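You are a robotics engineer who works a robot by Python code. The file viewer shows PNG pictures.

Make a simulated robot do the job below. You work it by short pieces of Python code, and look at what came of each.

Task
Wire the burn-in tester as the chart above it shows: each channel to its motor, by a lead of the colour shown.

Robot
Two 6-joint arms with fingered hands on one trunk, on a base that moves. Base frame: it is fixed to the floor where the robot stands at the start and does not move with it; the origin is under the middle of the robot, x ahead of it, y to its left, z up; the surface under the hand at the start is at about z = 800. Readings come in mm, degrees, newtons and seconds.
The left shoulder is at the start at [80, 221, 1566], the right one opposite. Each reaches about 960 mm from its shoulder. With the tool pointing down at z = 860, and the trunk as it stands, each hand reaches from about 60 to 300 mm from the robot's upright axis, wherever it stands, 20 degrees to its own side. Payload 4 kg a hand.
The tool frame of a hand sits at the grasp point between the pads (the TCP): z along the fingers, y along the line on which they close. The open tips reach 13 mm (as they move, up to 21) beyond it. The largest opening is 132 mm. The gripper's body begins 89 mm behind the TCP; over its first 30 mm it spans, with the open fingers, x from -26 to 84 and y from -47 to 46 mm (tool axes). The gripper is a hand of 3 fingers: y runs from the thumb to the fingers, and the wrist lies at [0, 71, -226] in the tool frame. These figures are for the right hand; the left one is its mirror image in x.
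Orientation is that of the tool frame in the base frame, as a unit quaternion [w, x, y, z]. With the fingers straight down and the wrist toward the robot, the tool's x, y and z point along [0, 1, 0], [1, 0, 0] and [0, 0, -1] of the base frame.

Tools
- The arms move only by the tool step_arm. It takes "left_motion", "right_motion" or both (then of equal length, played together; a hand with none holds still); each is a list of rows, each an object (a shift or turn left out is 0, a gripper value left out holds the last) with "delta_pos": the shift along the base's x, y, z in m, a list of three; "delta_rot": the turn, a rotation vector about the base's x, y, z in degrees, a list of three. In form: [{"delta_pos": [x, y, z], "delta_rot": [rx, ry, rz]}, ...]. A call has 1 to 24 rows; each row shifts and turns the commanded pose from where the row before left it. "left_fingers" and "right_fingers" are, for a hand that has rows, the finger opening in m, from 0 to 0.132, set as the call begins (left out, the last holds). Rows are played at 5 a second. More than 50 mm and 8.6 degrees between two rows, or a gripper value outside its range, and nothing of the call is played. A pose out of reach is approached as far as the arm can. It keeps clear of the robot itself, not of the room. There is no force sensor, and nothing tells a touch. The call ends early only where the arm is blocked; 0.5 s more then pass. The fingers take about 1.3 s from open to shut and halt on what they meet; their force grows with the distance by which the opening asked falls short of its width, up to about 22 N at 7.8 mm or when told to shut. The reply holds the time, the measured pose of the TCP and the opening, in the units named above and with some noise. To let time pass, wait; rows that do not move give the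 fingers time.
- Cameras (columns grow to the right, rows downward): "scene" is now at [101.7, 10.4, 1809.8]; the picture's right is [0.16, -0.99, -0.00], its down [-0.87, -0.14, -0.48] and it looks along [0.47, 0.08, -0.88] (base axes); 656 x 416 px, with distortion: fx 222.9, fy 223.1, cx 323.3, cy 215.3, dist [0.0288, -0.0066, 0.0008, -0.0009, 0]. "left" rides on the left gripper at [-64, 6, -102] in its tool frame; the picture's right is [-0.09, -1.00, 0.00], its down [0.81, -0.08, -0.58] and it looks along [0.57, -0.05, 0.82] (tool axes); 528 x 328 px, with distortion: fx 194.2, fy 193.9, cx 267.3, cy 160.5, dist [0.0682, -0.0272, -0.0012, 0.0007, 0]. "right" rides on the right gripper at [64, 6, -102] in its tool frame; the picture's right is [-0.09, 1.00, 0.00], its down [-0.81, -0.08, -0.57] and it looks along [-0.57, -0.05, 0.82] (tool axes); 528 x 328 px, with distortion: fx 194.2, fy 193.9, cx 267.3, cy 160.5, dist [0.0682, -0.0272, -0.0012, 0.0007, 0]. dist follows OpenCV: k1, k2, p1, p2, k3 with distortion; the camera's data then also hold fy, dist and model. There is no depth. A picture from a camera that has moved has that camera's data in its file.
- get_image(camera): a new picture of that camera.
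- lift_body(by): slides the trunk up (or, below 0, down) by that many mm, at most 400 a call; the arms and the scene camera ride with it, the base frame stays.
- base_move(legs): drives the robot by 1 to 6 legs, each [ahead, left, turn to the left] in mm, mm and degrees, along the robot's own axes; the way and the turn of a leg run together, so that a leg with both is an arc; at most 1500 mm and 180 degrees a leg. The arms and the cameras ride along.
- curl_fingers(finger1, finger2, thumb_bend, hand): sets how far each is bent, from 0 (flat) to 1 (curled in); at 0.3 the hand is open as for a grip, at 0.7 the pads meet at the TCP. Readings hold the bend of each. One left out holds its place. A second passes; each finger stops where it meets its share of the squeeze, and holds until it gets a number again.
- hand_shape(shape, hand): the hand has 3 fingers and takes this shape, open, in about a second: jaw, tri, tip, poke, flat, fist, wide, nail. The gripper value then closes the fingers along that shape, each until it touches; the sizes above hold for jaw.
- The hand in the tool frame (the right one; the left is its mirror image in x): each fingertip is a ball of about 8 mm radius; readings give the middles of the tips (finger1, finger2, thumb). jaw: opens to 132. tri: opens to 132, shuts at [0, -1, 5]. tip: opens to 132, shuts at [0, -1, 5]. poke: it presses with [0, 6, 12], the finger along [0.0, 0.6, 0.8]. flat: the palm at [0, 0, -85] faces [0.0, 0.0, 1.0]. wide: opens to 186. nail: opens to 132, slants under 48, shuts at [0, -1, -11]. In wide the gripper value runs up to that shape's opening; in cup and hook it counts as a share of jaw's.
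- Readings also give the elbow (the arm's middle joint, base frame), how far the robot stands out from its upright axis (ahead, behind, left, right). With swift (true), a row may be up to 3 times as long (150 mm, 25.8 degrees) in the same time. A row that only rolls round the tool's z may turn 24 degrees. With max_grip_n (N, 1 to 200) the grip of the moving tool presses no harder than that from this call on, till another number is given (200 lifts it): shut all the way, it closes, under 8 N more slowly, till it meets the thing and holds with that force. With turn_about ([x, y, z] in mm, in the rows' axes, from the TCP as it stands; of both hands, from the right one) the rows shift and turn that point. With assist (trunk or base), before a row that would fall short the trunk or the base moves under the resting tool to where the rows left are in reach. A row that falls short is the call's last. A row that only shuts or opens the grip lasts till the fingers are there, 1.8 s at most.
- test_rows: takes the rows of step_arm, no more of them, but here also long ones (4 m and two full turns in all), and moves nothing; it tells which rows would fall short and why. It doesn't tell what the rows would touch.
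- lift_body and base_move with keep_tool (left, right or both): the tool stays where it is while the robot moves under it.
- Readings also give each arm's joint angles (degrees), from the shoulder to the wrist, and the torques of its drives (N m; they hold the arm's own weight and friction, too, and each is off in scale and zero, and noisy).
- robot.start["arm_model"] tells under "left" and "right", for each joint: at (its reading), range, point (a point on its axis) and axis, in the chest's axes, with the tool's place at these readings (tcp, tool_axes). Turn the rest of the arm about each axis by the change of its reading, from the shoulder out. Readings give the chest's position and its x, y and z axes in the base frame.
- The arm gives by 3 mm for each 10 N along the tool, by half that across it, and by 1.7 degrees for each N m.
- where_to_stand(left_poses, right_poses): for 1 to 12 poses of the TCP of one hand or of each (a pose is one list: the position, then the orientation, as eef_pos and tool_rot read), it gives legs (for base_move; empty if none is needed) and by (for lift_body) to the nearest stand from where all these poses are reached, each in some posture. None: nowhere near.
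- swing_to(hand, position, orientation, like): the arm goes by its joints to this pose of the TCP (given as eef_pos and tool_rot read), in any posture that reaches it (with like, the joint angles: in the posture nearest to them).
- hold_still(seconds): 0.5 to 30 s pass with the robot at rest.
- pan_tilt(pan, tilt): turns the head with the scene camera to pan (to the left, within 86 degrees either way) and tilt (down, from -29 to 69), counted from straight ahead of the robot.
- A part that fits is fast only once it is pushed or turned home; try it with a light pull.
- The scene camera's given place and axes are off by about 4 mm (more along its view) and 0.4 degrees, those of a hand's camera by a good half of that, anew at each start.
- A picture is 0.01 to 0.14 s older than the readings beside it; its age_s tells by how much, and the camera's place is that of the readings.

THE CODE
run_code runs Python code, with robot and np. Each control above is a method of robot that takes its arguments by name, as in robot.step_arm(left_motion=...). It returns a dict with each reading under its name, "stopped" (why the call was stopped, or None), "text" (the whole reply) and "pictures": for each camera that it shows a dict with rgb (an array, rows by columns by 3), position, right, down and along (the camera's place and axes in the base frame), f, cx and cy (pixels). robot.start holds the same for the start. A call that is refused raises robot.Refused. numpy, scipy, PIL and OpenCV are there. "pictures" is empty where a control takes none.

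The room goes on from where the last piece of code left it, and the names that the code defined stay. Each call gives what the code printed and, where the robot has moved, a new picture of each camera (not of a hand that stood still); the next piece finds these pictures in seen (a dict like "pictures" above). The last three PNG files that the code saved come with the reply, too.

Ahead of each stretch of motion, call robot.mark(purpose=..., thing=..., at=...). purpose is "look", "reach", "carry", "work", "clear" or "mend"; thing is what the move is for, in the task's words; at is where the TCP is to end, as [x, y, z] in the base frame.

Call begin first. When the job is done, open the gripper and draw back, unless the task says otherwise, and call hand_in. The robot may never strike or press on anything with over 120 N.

Request:
begin()

```text
The code runs in /workdir/runs/start0.
time: 0.0
left_eef_pos: [728.0, 220.8, 1036.1]
left_tool_rot: [0.175, 0.685, 0.685, 0.174]
left_gripper_width: 132.1
left_shape: jaw
left_bend: [0.3, 0.3, 0.3]
left_fingertips: [[-12.1, 73.5, 5.5], [12.1, 74.8, 5.4], [-0.4, -75.4, 3.6]]
left_joint angles: [0.0, 36.6, 0.0, 56.8, 0.0, -104.6, 0.0]
left_joint torques: [-0.72, 19.87, 0.03, 5.01, 0.42, 0.16, -0.11]
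left_elbow: [334.3, 219.5, 1288.5]
right_eef_pos: [630.2, -257.9, 986.5]
right_tool_rot: [-0.001, 0.707, 0.708, 0.0]
right_gripper_width: 131.7
right_shape: jaw
right_bend: [0.3, 0.3, 0.3]
right_fingertips: [[11.9, 73.5, 5.5], [-11.9, 73.8, 4.3], [-0.5, -75.4, 3.9]]
right_joint angles: [3.4, 45.8, 0.0, 30.5, -2.4, -116.1, -3.7]
right_joint torques: [-0.77, 21.11, -0.9, 5.53, 0.02, -0.47, 0.04]
right_elbow: [373.5, -236.6, 1331.2]
trunk travel left (down, up): [-819.0, 21.0]
robot x, y, heading: [-0.9, -2.9, 0.0]
stands out: [807.0, 290.0, 292.0, 299.0]
chest position: [6.6, 0.5, 1566.4]
chest axes: [[1.0, 0.0, -0.0038], [0.0, 1.0, 0.0001], [0.0038, -0.0001, 1.0]]
head pan, tilt: [9.3, 61.3]
at 0 s; pictures: scene, right, left
```

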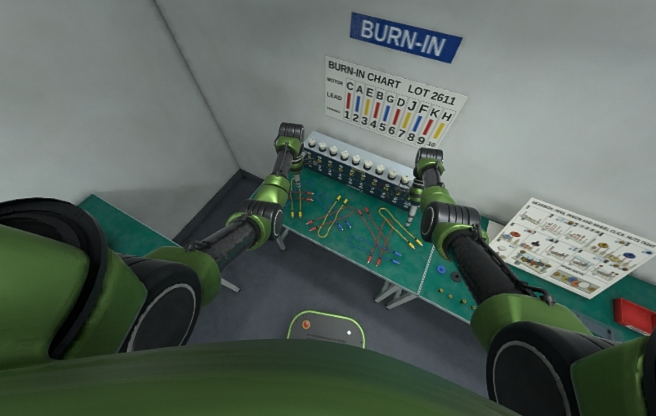

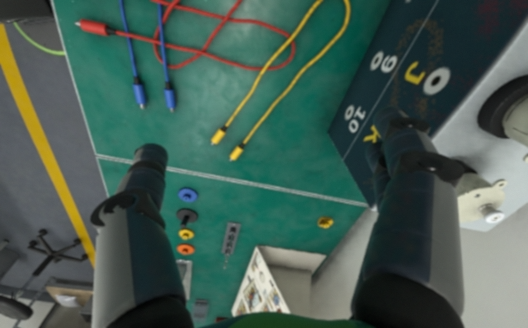

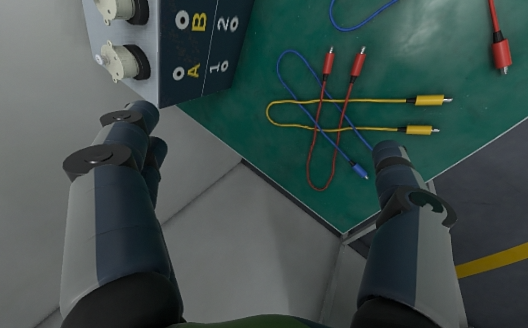

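```python
import numpy as np, cv2
from PIL import Image
print(robot.start.keys())
P=robot.start['pictures']
for k,v in P.items():
    print(k,{a:(b if a!='rgb' else b.shape) for a,b in v.items()})
def up(img,box,s,name):
    x0,y0,x1,y1=box
    im=cv2.resize(img[y0:y1,x0:x1],None,fx=s,fy=s,interpolation=cv2.INTER_CUBIC)
    Image.fromarray(im).save(name)
up(P['scene']['rgb'],(270,40,480,290),5,'a.png')
up(P['scene']['rgb'],(470,180,656,330),6,'b.png')
print(robot.start['arm_model'])
```

```text
dict_keys(['stopped', 'text', 'time', 'left_eef_pos', 'left_tool_rot', 'left_gripper_width', 'left_shape', 'left_bend', 'left_fingertips', 'left_joint angles', 'left_joint torques', 'left_elbow', 'right_eef_pos', 'right_tool_rot', 'right_gripper_width', 'right_shape', 'right_bend', 'right_fingertips', 'right_joint angles', 'right_joint torques', 'right_elbow', 'trunk travel left (down, up)', 'robot x, y, heading', 'stands out', 'chest position', 'chest axes', 'head pan, tilt', 'pictures', 'arm_model'])
scene {'position': array([ 101.7,   10.4, 1809.8]), 'right': array([ 1.616e-01, -9.869e-01, -7.000e-04]), 'down': array([-0.8678, -0.1417, -0.4762]), 'along': array([ 0.4699,  0.0776, -0.8793]), 'f': 222.9, 'cx': 323.3, 'cy': 215.3, 'fy': 223.1, 'dist': array([ 0.0288, -0.0066,  0.0008, -0.0009,  0.    ]), 'model': 'radial', 'age_s': 0.042, 'rgb': (416, 656, 3)}
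right {'position': array([ 637.5, -193.6, 1086.8]), 'right': array([ 0.9957, -0.0924, -0.0012]), 'down': array([-0.0748, -0.8144,  0.5754]), 'along': array([-0.0542, -0.5729, -0.8179]), 'f': 194.2, 'cx': 267.3, 'cy': 160.5, 'fy': 193.9, 'dist': array([ 0.0682, -0.0272, -0.0012,  0.0007,  0.    ]), 'model': 'radial', 'age_s': 0.033, 'rgb': (328, 528, 3)}
left {'position': array([ 685.4,  157.5, 1128.4]), 'right': array([-0.874 , -0.0927, -0.477 ]), 'down': array([-0.3419,  0.815 ,  0.4679]), 'along': array([ 0.3454,  0.572 , -0.744 ]), 'f': 194.2, 'cx': 267.3, 'cy': 160.5, 'fy': 193.9, 'dist': array([ 0.0682, -0.0272, -0.0012,  0.0007,  0.    ]), 'model': 'radial', 'age_s': 0.035, 'rgb': (328, 528, 3)}
{'left': {'at': [0.0, 36.62, 0.0, 56.75, 0.0, -104.57, 0.02], 'range': [[-107.0, 107.0], [-66.0, 124.0], [0.0, 0.0], [2.0, 147.0], [-164.0, 164.0], [-115.0, 115.0], [-172.0, 172.0]], 'point': [[73.7, 221.0, 104.0], [74.1, 221.0, 0.4], [141.6, 221.0, -89.6], [329.3, 221.0, -277.0], [440.9, 221.0, -308.0], [673.0, 221.0, -293.5], [659.7, 221.0, -362.2]], 'axis': [[-0.0038, 0.0001, 1.0], [0.0, -1.0, 0.0001], [0.0, 0.0, 0.0], [0.0, -1.0, 0.0001], [-0.998, 0.0, -0.0625], [0.0, -1.0, 0.0001], [0.1905, 0.0001, 0.9817]], 'slides': [False, False, False, False, False, False, False], 'tcp': [720.6, 221.0, -525.1], 'tool_axes': [[-0.0004, 1.0, 0.0], [0.8745, 0.0003, 0.485], [0.485, 0.0001, -0.8745]]}, 'right': {'at': [3.41, 45.77, 0.0, 30.5, -2.43, -116.07, -3.68], 'range': [[-107.0, 107.0], [-66.0, 124.0], [0.0, 0.0], [2.0, 147.0], [-164.0, 164.0], [-115.0, 115.0], [-172.0, 172.0]], 'point': [[73.7, -220.7, 104.1], [74.1, -220.7, 0.4], [154.9, -225.5, -77.7], [369.6, -238.2, -232.8], [467.0, -244.0, -295.3], [692.8, -257.5, -349.6], [648.1, -257.5, -403.5]], 'axis': [[0.0038, -0.0001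, -1.0], [-0.0594, -0.9982, -0.0001], [0.0, 0.0, 0.0], [-0.0594, -0.9982, -0.0001], [0.9706, -0.0577, -0.2337], [-0.0495, -0.9979, 0.041], [-0.6381, 0.0, -0.7699]], 'slides': [False, False, False, False, False, False, False], 'tcp': [623.4, -257.5, -575.7], 'tool_axes': [[0.0, 1.0, 0.0], [1.0, 0.0, 0.0061], [0.0061, 0.0, -1.0]]}}
at 0 s; pictures: a.png, b.png
```

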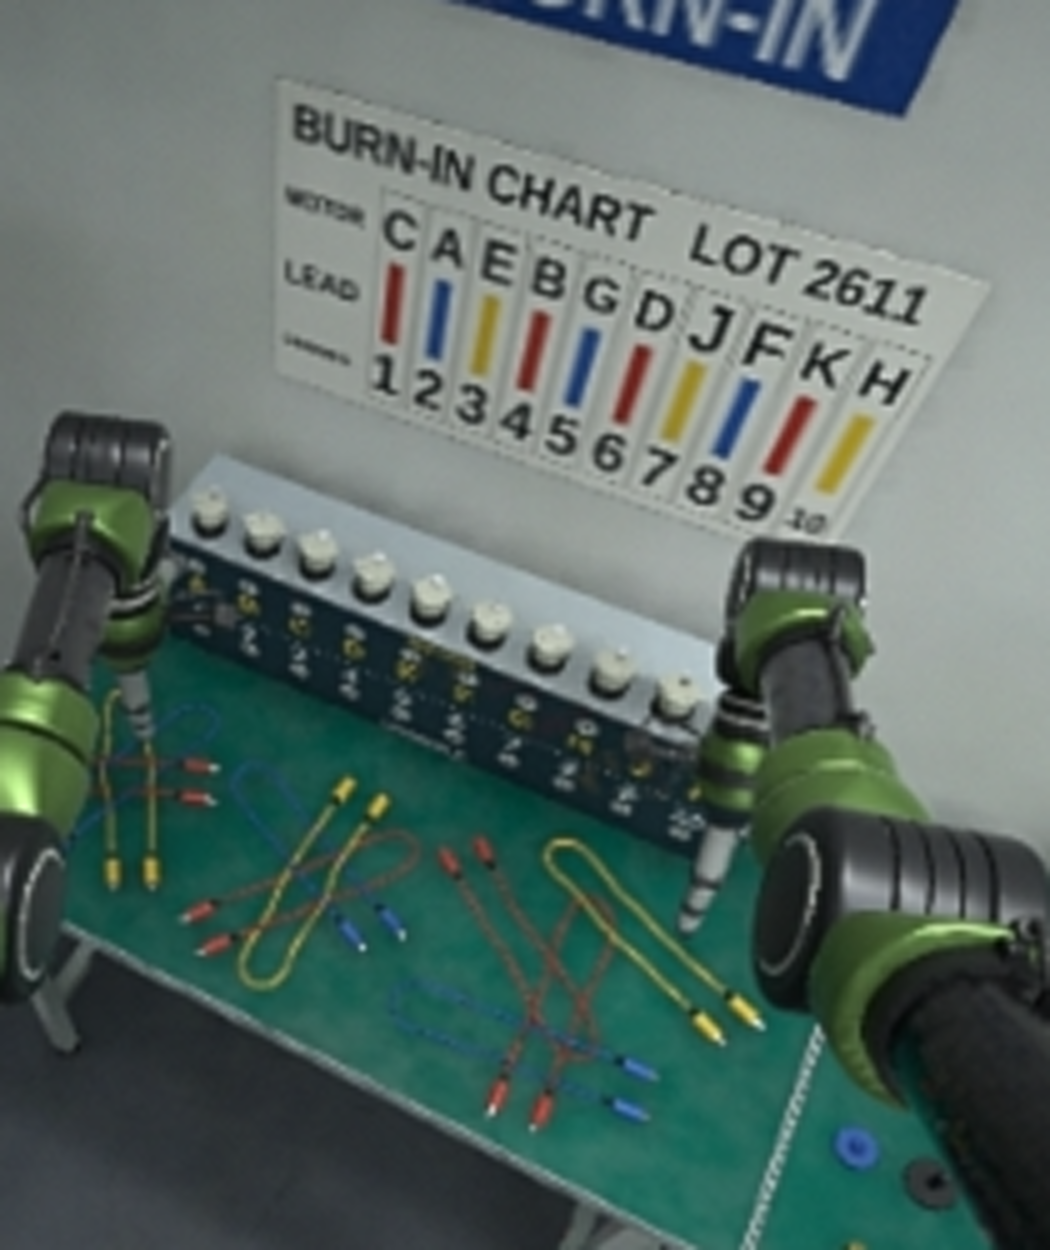

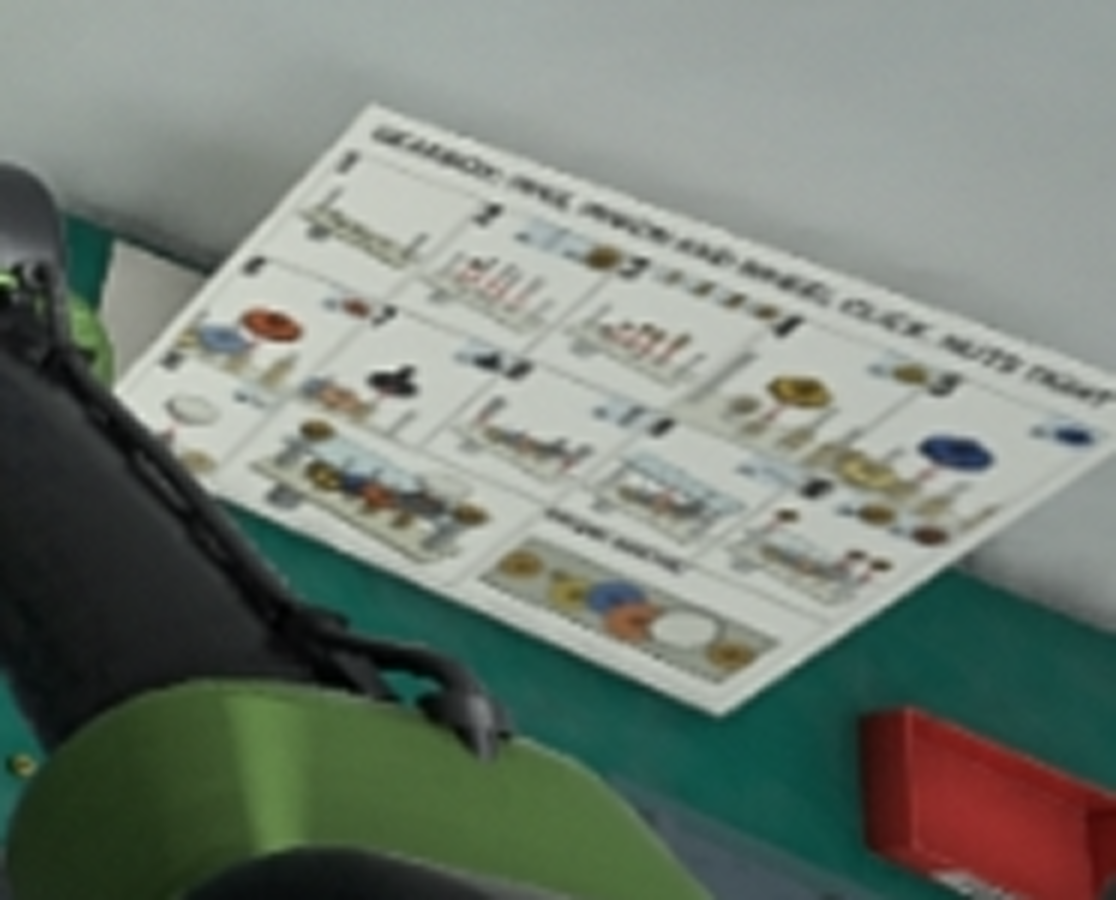

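```python
up(P['left']['rgb'],(0,0,528,328),3,'a.png')
up(P['right']['rgb'],(0,0,528,328),3,'b.png')
up(P['scene']['rgb'],(0,0,656,416),2.5,'c.png')
```

```text
at 0 s; pictures: a.png, b.png, c.png
```

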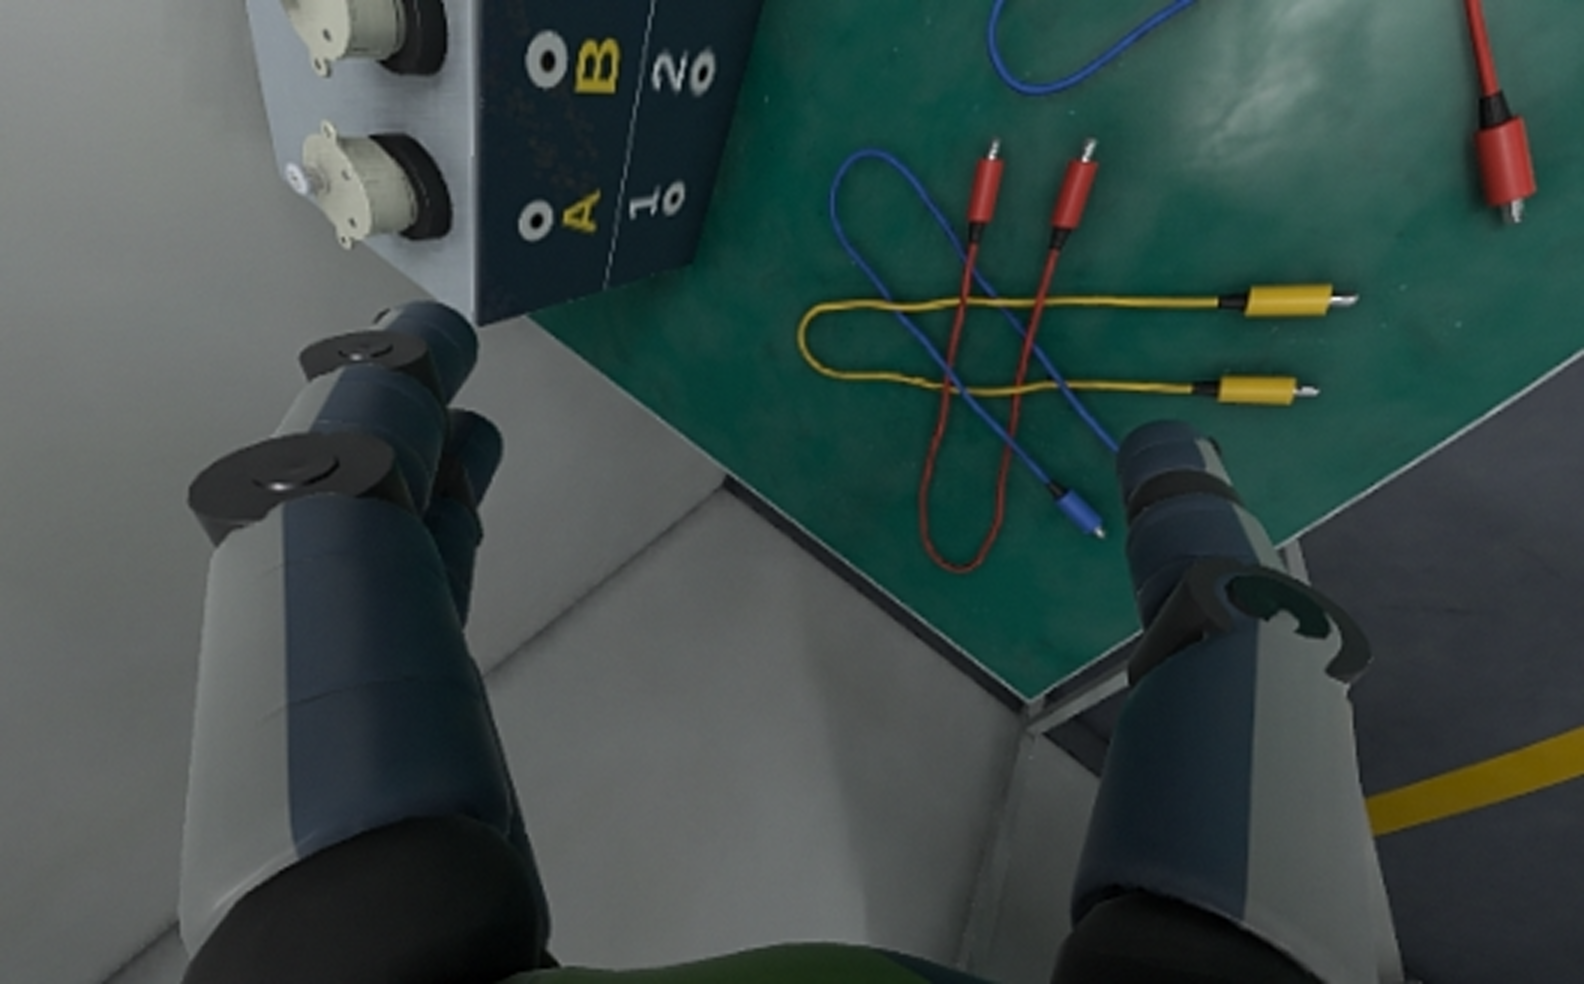

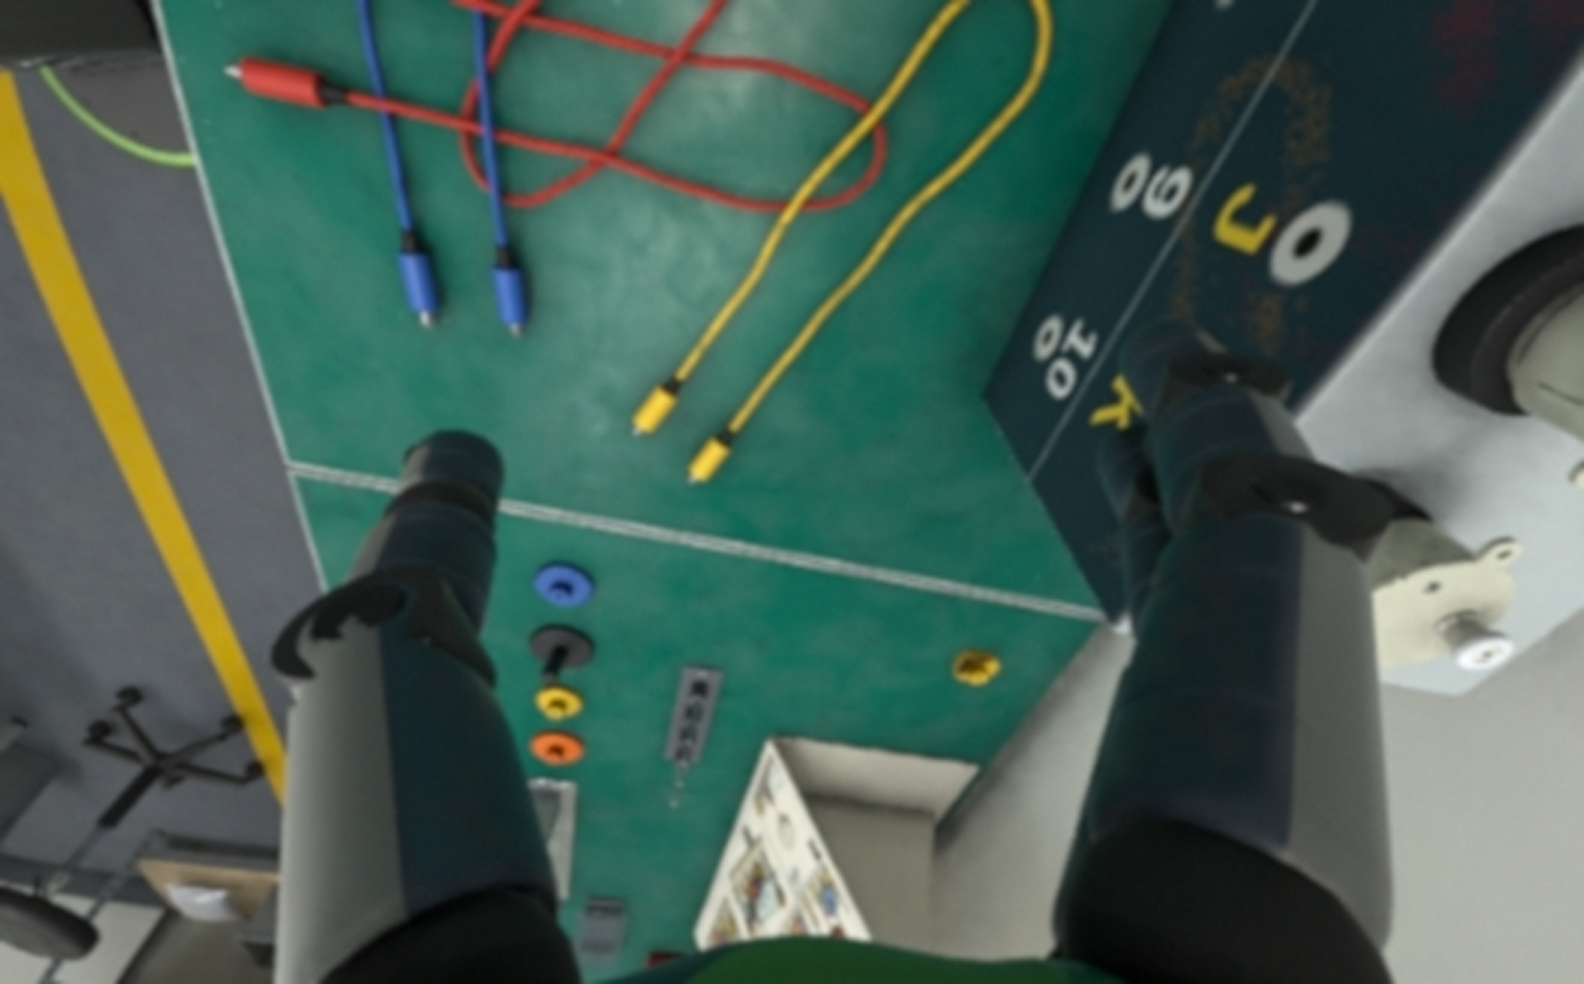

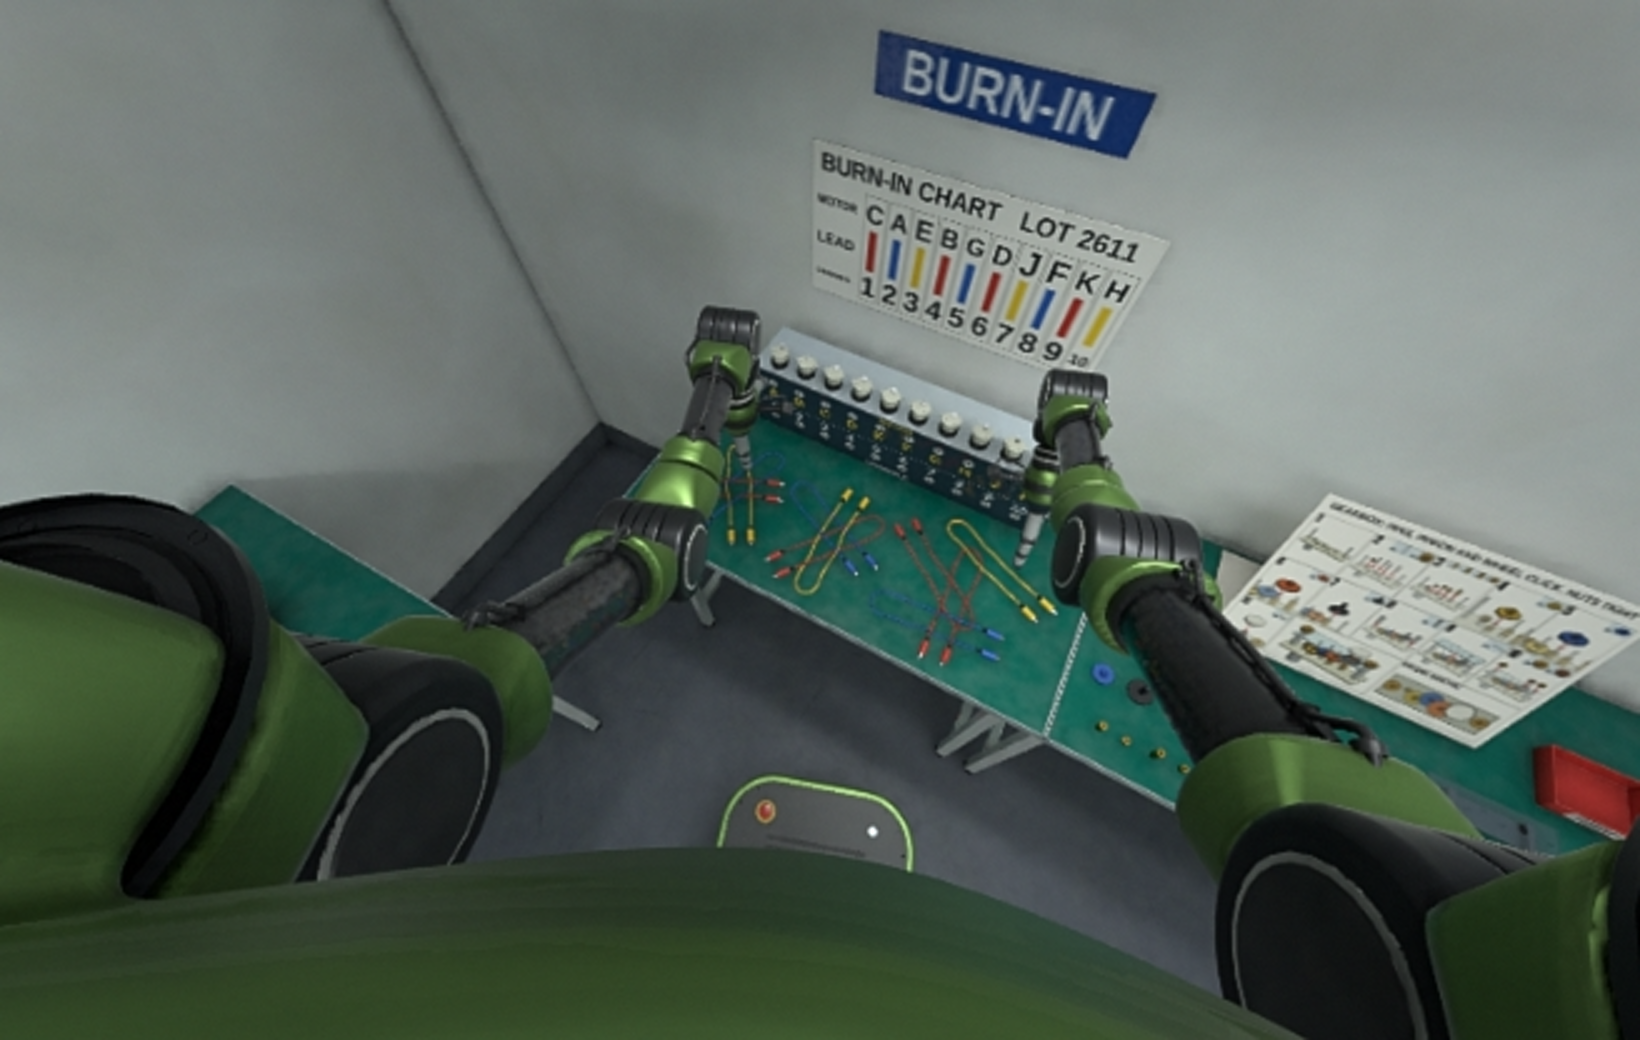

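```python
from scipy.spatial.transform import Rotation as Rot
from scipy.optimize import least_squares
np.set_printoptions(precision=2,suppress=True,linewidth=150)
def camR(c):
    M=np.array([c['right'],c['down'],c['along']],float)
    U,S,Vt=np.linalg.svd(M); return U@Vt
def camK(c): return np.array([[c['f'],0,c['cx']],[0,c['fy'],c['cy']],[0,0,1.]])
def proj(c,X):
    X=np.asarray(X,float); sh=X.shape[:-1]
    p=(X.reshape(-1,3)-c['position'])@camR(c).T
    z=np.where(p[:,2]>1e-6,p[:,2],1e-6)
    x=p[:,0]/z;y=p[:,1]/z
    k1,k2,p1,p2,k3=c['dist']; r2=x*x+y*y
    r2c=np.minimum(r2,3.2)
    d=1+k1*r2c+k2*r2c**2+k3*r2c**3
    xd=x*d+2*p1*x*y+p2*(r2+2*x*x); yd=y*d+p1*(r2+2*y*y)+2*p2*x*y
    return np.stack([xd*c['f']+c['cx'],yd*c['fy']+c['cy']],-1).reshape(sh+(2,))
def ray(c,uv):
    uv=np.asarray(uv,float).reshape(-1,1,2)
    n=cv2.undistortPointsIter(uv,camK(c),np.array(c['dist']),None,None,(cv2.TERM_CRITERIA_COUNT|cv2.TERM_CRITERIA_EPS,50,1e-9)).reshape(-1,2)
    d=np.c_[n,np.ones(len(n))]@camR(c)
    d/=np.linalg.norm(d,axis=1)[:,None]
    return d[0] if len(d)==1 else d
def onplane(c,uv,p0,n):
    d=ray(c,uv); n=np.asarray(n,float)
    t=((np.asarray(p0,float)-c['position'])@n)/(d@n)
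    return c['position']+d*(t[...,None] if np.ndim(t) else t)
def onz(c,uv,z): return onplane(c,uv,[0,0,z],[0,0,1])
def tri(obs):
    A=np.zeros((3,3));b=np.zeros(3)
    for c,uv in obs:
        d=ray(c,uv);M=np.eye(3)-np.outer(d,d);A+=M;b+=M@c['position']
    X=np.linalg.solve(A,b)
    return X,[np.round(proj(c,X)-np.array(uv),1) for c,uv in obs]
def grab(cam,n=1):
    ims=[];cs=[]
    for i in range(n):
        r=robot.get_image(camera=cam); c=r['pictures'][cam]; ims.append(c['rgb'].astype(np.float32)); cs.append(c)
    c=dict(cs[-1]); c['rgb']=np.clip(np.mean(ims,0)+0.5,0,255).astype(np.uint8)
    for k in ('position','right','down','along'): c[k]=np.mean([q[k] for q in cs],0)
    return c
def rect(c,o,ex,ey,w,h,s):
    # image of plane: pixel (i,j) -> o+ex*i/s+ey*j/s
    I,J=np.meshgrid(np.arange(int(w*s))/s,np.arange(int(h*s))/s)
    X=np.asarray(o,float)+I[...,None]*np.asarray(ex,float)+J[...,None]*np.asarray(ey,float)
    uv=proj(c,X).astype(np.float32)
    return cv2.remap(c['rgb'],uv[...,0],uv[...,1],cv2.INTER_CUBIC)
def save(im,name): Image.fromarray(np.ascontiguousarray(im)).save(name)
def top(c,z,x0=350,x1=950,y0=-400,y1=550,s=1.6,step=50):
    im=rect(c,[x1,y1,z],[0,-1,0],[-1,0,0],y1-y0,x1-x0,s)
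    for x in range(int(np.ceil(x0/step)*step),int(x1)+1,step):
        j=int((x1-x)*s); cv2.putText(im,str(x),(0,j),0,0.4,(255,255,255),1)
        for y in range(int(np.ceil(y0/step)*step),int(y1)+1,step):
            i=int((y1-y)*s); cv2.circle(im,(i,j),1,(255,255,255),-1)
    for y in range(int(np.ceil(y0/step)*step),int(y1)+1,step):
        cv2.putText(im,str(y),(int((y1-y)*s)-10,12),0,0.4,(255,255,255),1)
    return im
S0=grab('scene',6);L0=grab('left',4);R0=grab('right',4)
print(S0['position'],L0['position'],R0['position'])
save(top(S0,805),'a.png');save(top(L0,805),'b.png');save(top(R0,805),'c.png')
```

```text
[ 101.7   10.4 1809.8] [ 685.4  157.5 1128.4] [ 637.5 -193.6 1086.8]
at 0 s; pictures: a.png, b.png, c.png
```

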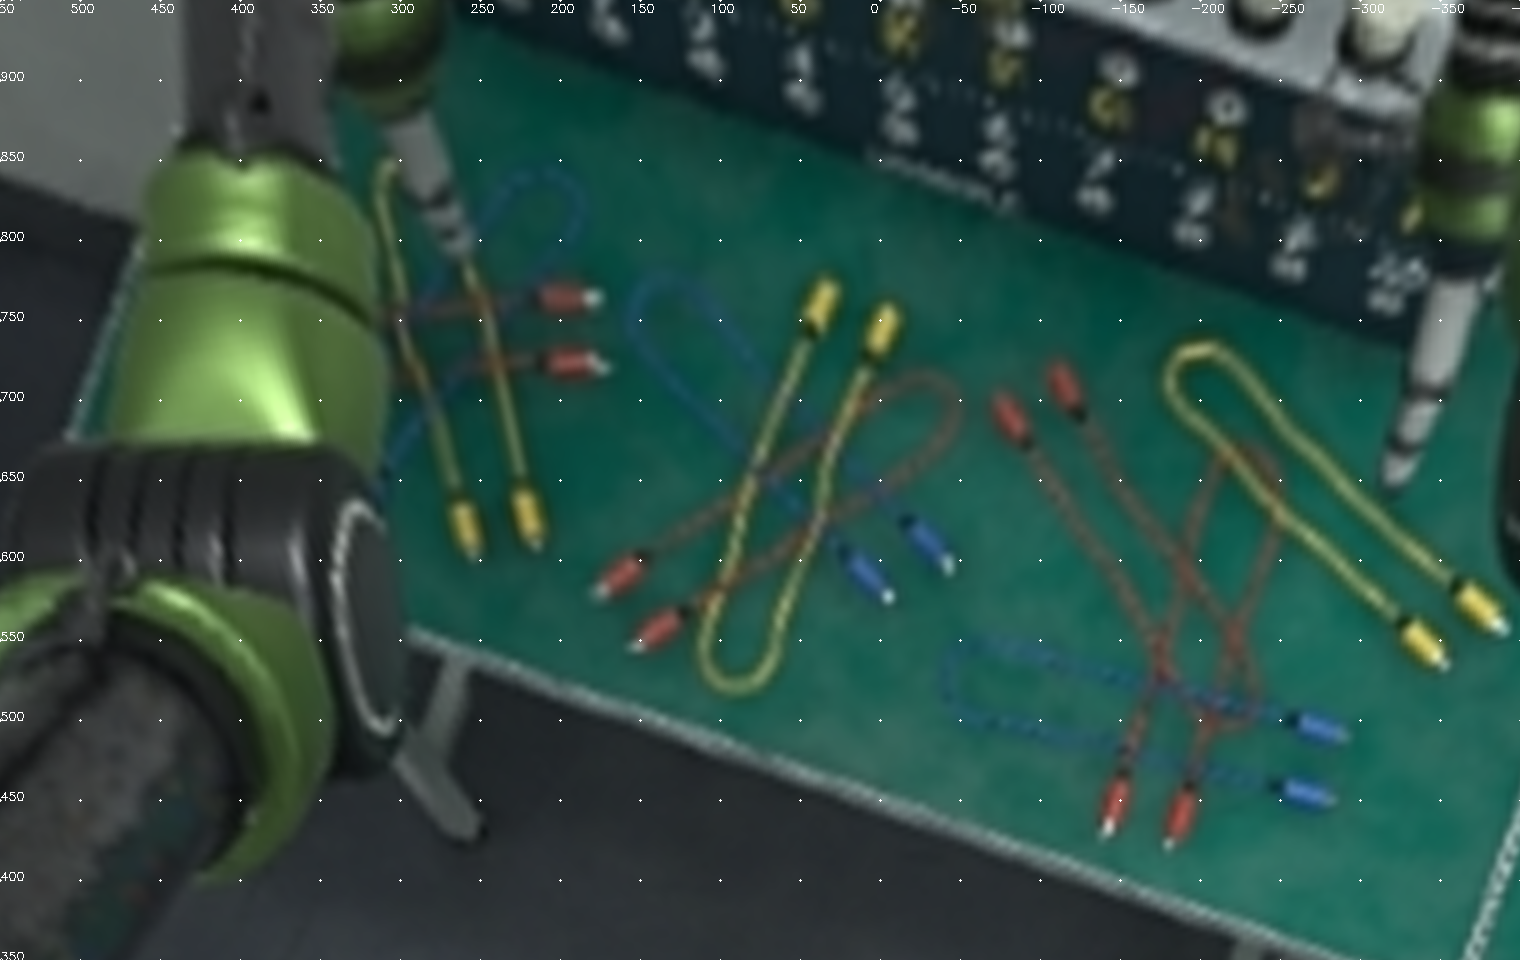

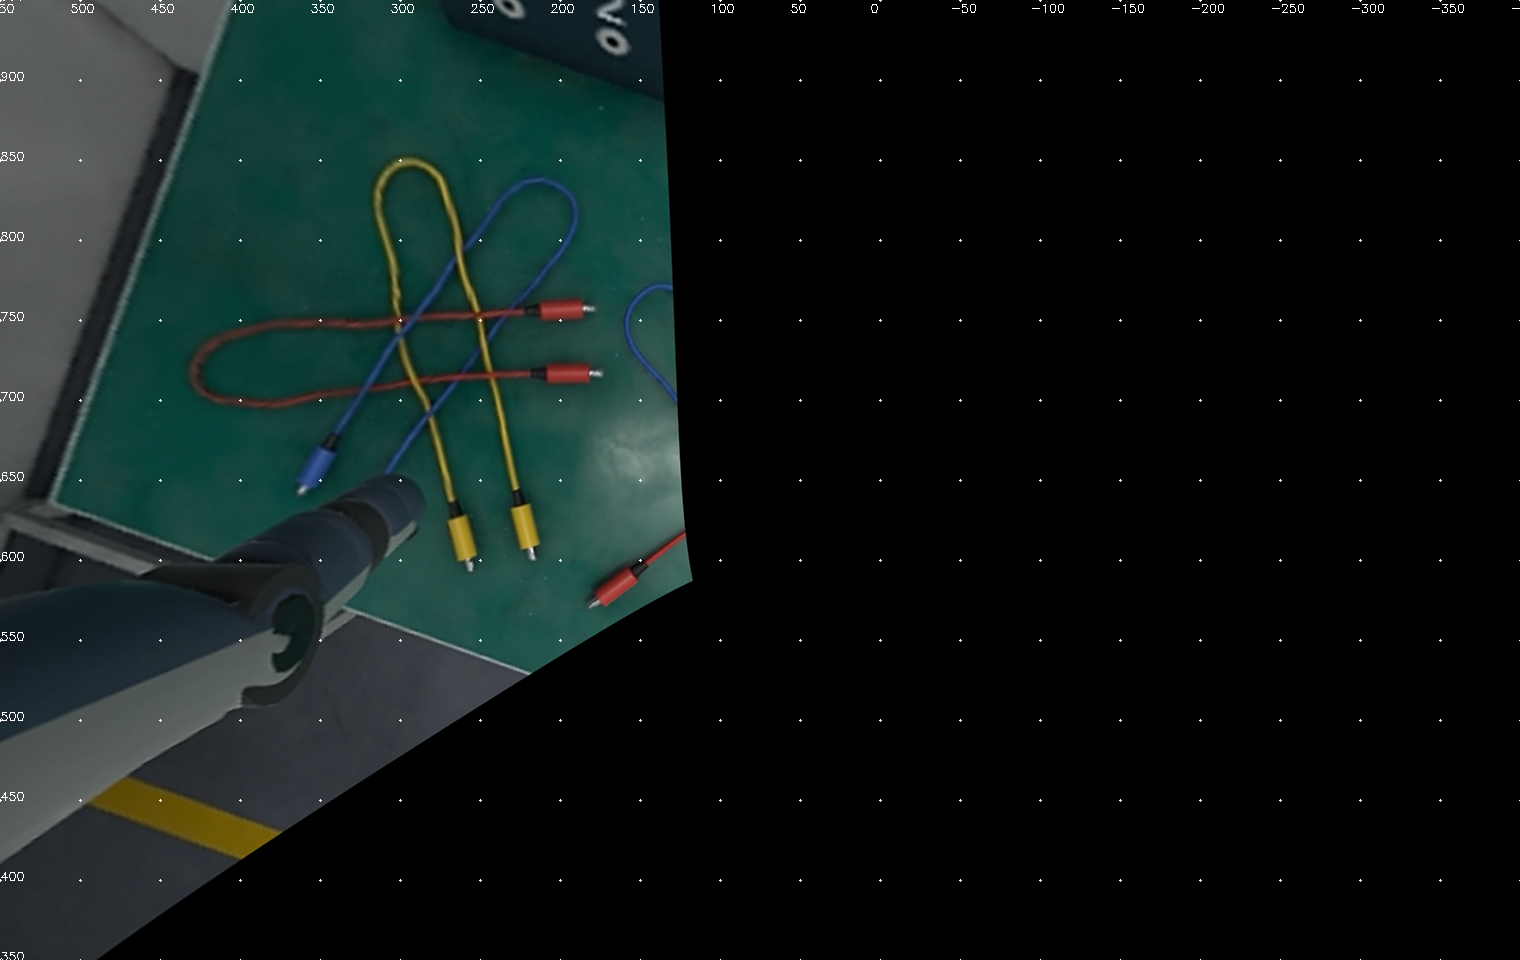

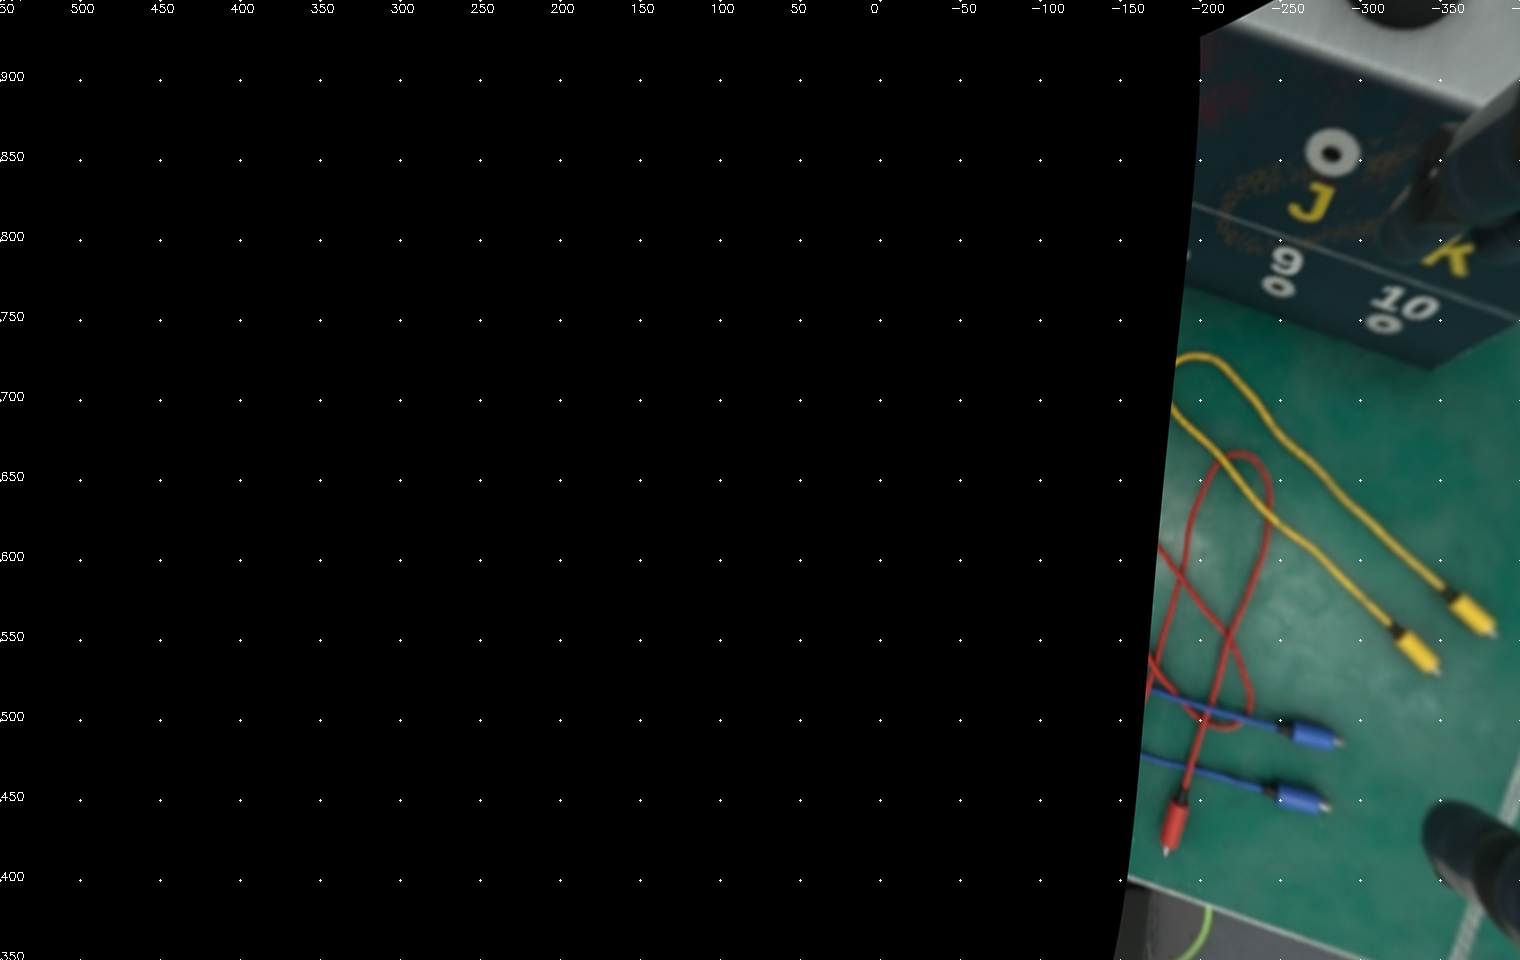

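```python
def upg(c,box,s,name=None,step=10,pts=None):
    x0,y0,x1,y1=box
    img=c['rgb']
    I,J=np.meshgrid((np.arange(int((x1-x0)*s)))/s+x0,(np.arange(int((y1-y0)*s)))/s+y0)
    im=cv2.remap(img,I.astype(np.float32),J.astype(np.float32),cv2.INTER_CUBIC)
    if step:
        for x in range(int(np.ceil(x0/step)*step),int(x1),step):
            cv2.putText(im,str(x),(int((x-x0)*s)-10,12),0,0.35,(255,255,0),1)
            for y in range(int(np.ceil(y0/step)*step),int(y1),step):
                cv2.circle(im,(int((x-x0)*s),int((y-y0)*s)),1,(255,0,255),-1)
        for y in range(int(np.ceil(y0/step)*step),int(y1),step):
            cv2.putText(im,str(y),(0,int((y-y0)*s)+4),0,0.35,(255,255,0),1)
    if pts is not None:
        for p in np.asarray(pts).reshape(-1,2):
            cv2.drawMarker(im,(int(round((p[0]-x0)*s)),int(round((p[1]-y0)*s))),(0,255,255),cv2.MARKER_CROSS,9,1)
    if name: save(im,name)
    return im
upg(S0,(295,125,425,220),11,'a.png')
upg(L0,(80,0,270,120),7,'b.png')
upg(R0,(310,0,528,240),5,'c.png')
```

```text
at 0 s; pictures: a.png, b.png, c.png
```

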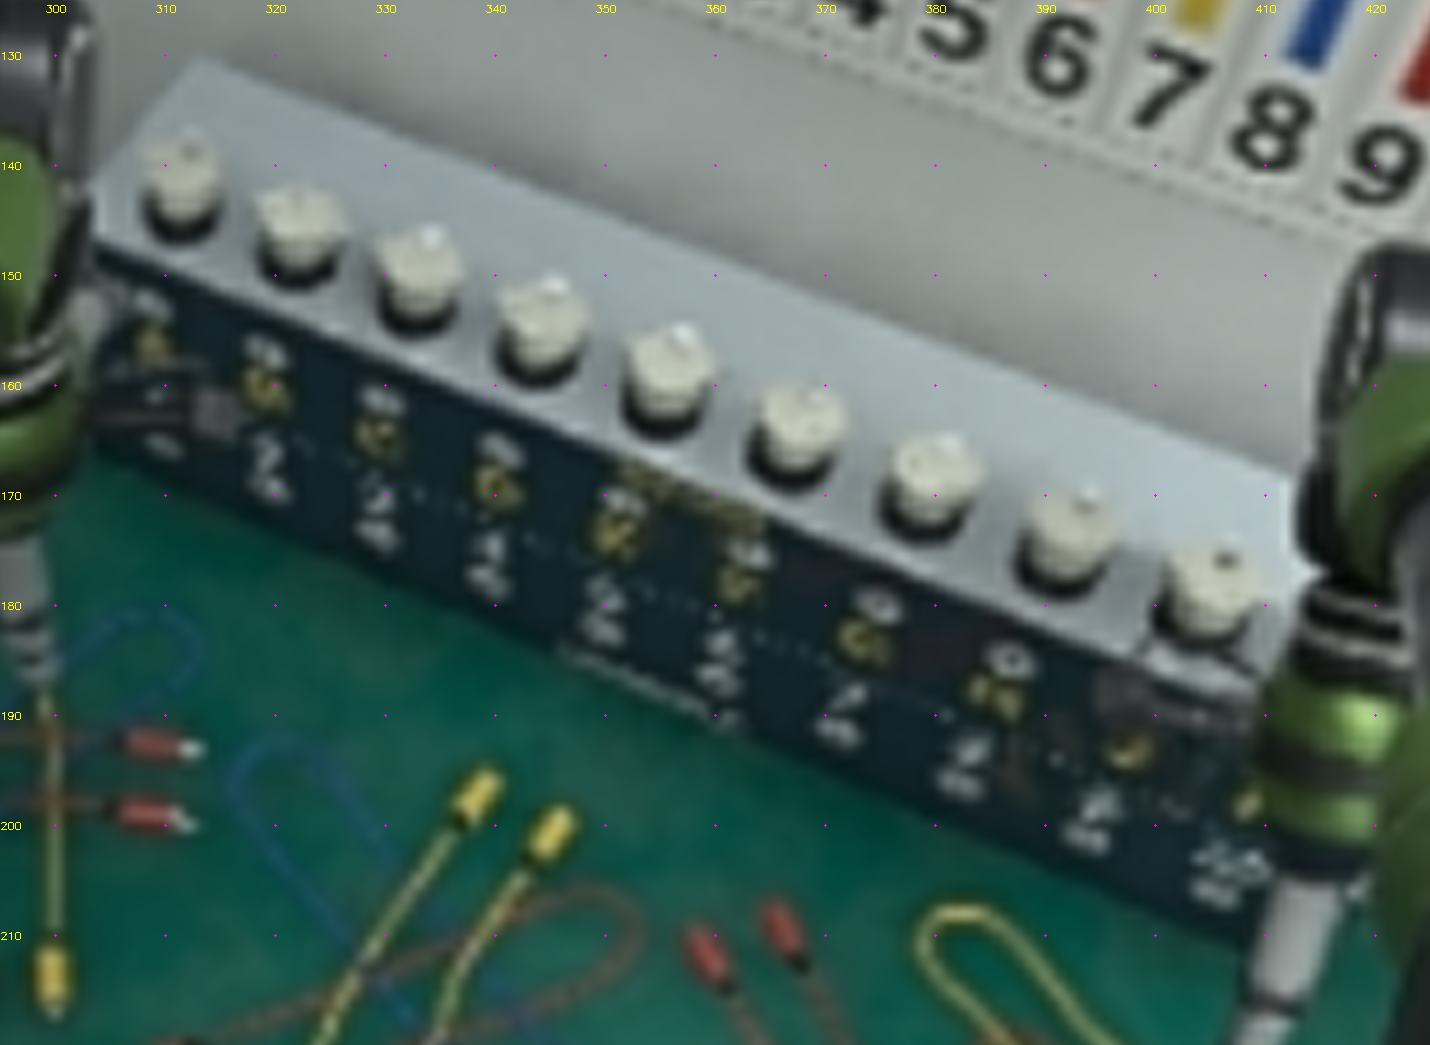

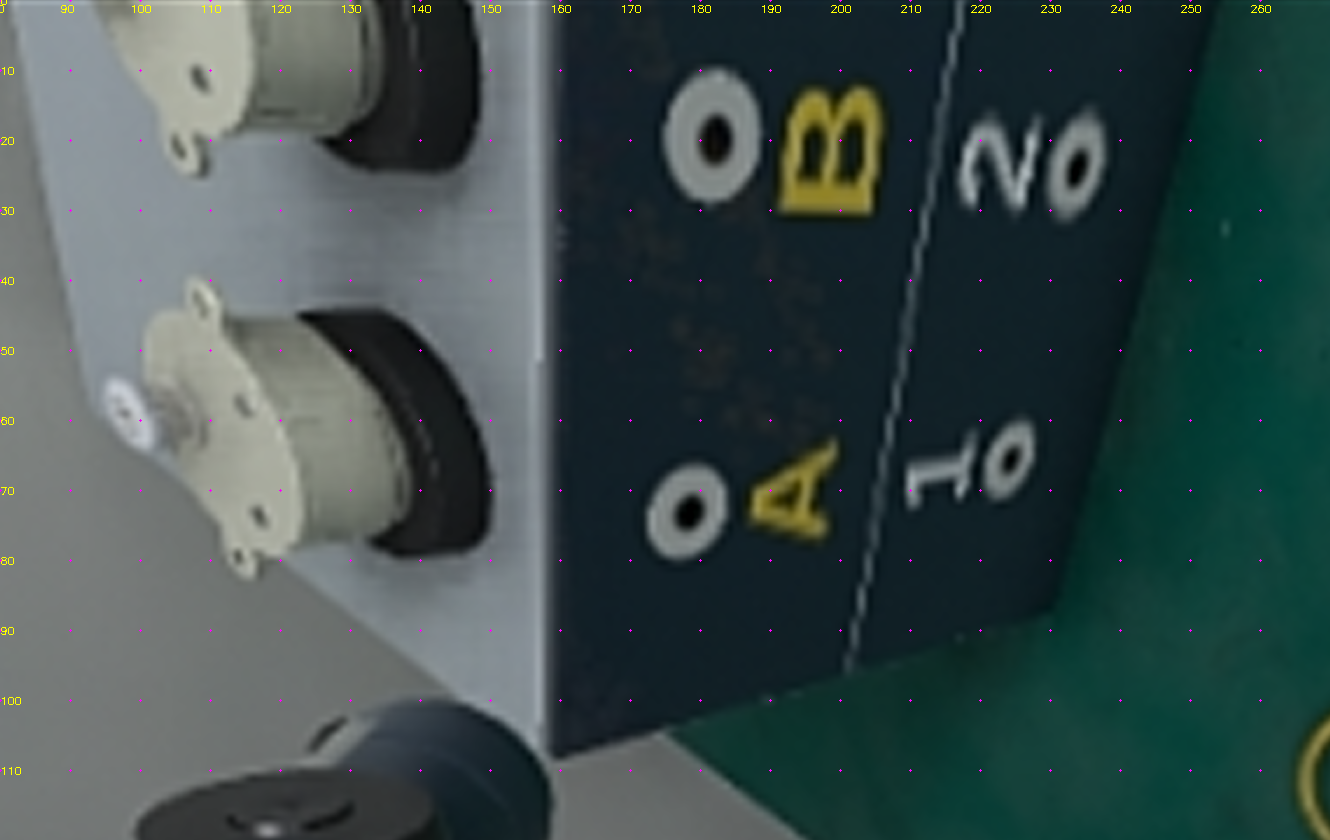

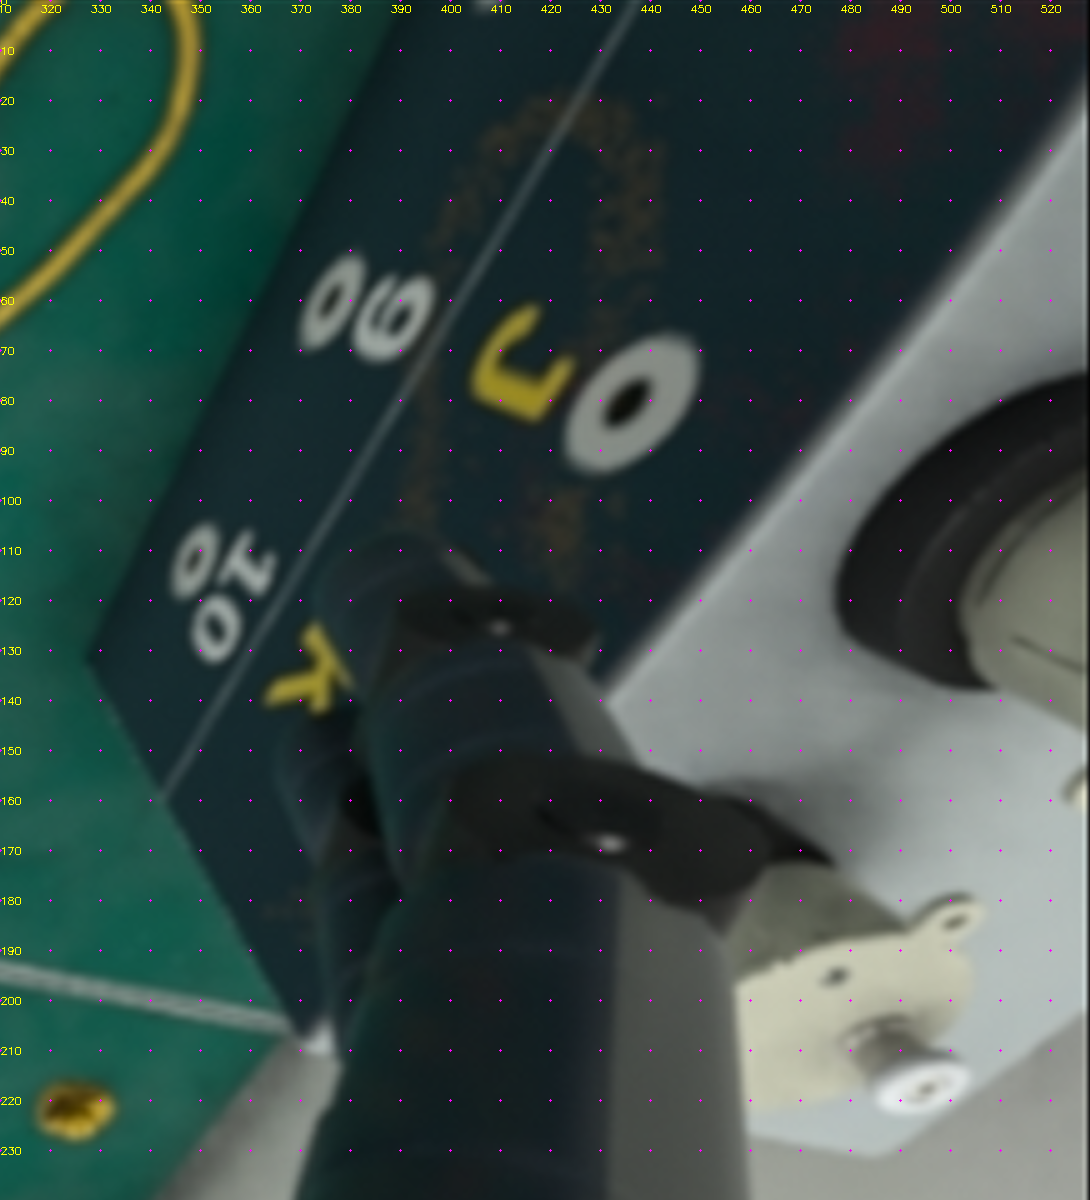

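```python
obs=[]
# (cam,row,col,uv) row0=channel,row1=motor
for col,(u,v) in {1:(270,490),2:(378,533),3:(488,580),4:(603,628),5:(718,678),6:(838,730),7:(960,781),8:(1087,836),9:(1215,891)}.items():
    obs.append((S0,0,col,(295+u/11,125+v/11)))
for col,(u,v) in {1:(265,352),2:(380,401),3:(500,451),6:(878,606),7:(1008,660)}.items():
    obs.append((S0,1,col,(295+u/11,125+v/11)))
obs+=[(L0,1,0,(80+688/7,511/7)),(L0,1,1,(80+714/7,137/7)),(L0,0,0,(80+1009/7,460/7)),(L0,0,1,(80+1075/7,166/7))]
obs+=[(R0,1,8,(310+627/5,403/5)),(R0,0,8,(310+332/5,301/5)),(R0,0,9,(310+195/5,562/5))]
def sockm(p,row,col):
    x0,y0,yaw,pit,z0,z1,off=p
    a=np.array([np.cos(yaw),np.sin(yaw),0]); b=np.array([-np.sin(yaw),np.cos(yaw),0])
    return np.array([x0,y0,z0 if row==0 else z1])-b*pit*col+a*off*row
def res(p): return np.concatenate([proj(c,sockm(p,r,k))-uv for c,r,k,uv in obs])
f=least_squares(res,[900,220,-0.33,65,850,930,0]); print(f.x,np.degrees(f.x[2])); print(f.fun.reshape(-1,2))
pm=f.x
for r in (0,1):
    print([sockm(pm,r,k).round(0).tolist() for k in (0,4,9)])
# table height from plugs
print(tri([(S0,(295+150/11,125+746/11)),(L0,(987/3,190/3))]))
print(tri([(S0,(295+150/11,125+815/11)),(L0,(1075/3,194/3))]))
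for c,uv in [(L0,(80+1057/7,612/7)),(R0,(310+85/5,662/5))]:
    a=np.array([np.cos(pm[2]),np.sin(pm[2]),0]); print(onplane(c,uv,sockm(pm,0,0),a))
for c,uv in [(L0,(80+555/7,760/7)),(R0,(310+305/5,1040/5))]:
    print(onplane(c,uv,sockm(pm,0,0),a))
```

```text
[919.15 224.21  -0.34  61.75 841.3  935.01  -0.3 ] -19.446144338440043
[[-0.59  0.25]
 [-0.59  0.58]
 [-0.55  0.64]
 [-0.72  0.71]
 [-0.64  0.71]
 [-0.75  0.62]
 [-0.76  0.75]
 [-0.92  0.63]
 [-0.87  0.65]
 [-0.5   0.93]
 [-0.42  0.89]
 [-0.54  0.86]
 [-0.82  0.97]
 [-0.65  1.04]
 [-0.16 -0.07]
 [-0.13 -0.26]
 [-0.51 -0.18]
 [-0.51 -0.12]
 [ 0.34  0.45]
 [ 0.53  0.23]
 [ 0.11  0.46]]
[[919.0, 224.0, 841.0], [837.0, -9.0, 841.0], [734.0, -300.0, 841.0]]
[[919.0, 224.0, 935.0], [837.0, -9.0, 935.0], [734.0, -300.0, 935.0]]
(array([751.34, 196.71, 821.95]), [array([-0., -0.]), array([ 0., -0.])])
(array([714.59, 191.59, 818.44]), [array([-0.4, -0. ]), array([ 0.4, -1.6])])
[935.35 270.09 801.32]
[ 718.45 -344.24  806.45]
[935.2  269.67 962.11]
[ 719.16 -342.23  963.11]
at 0 s; pictures: none, as the robot has not moved
```

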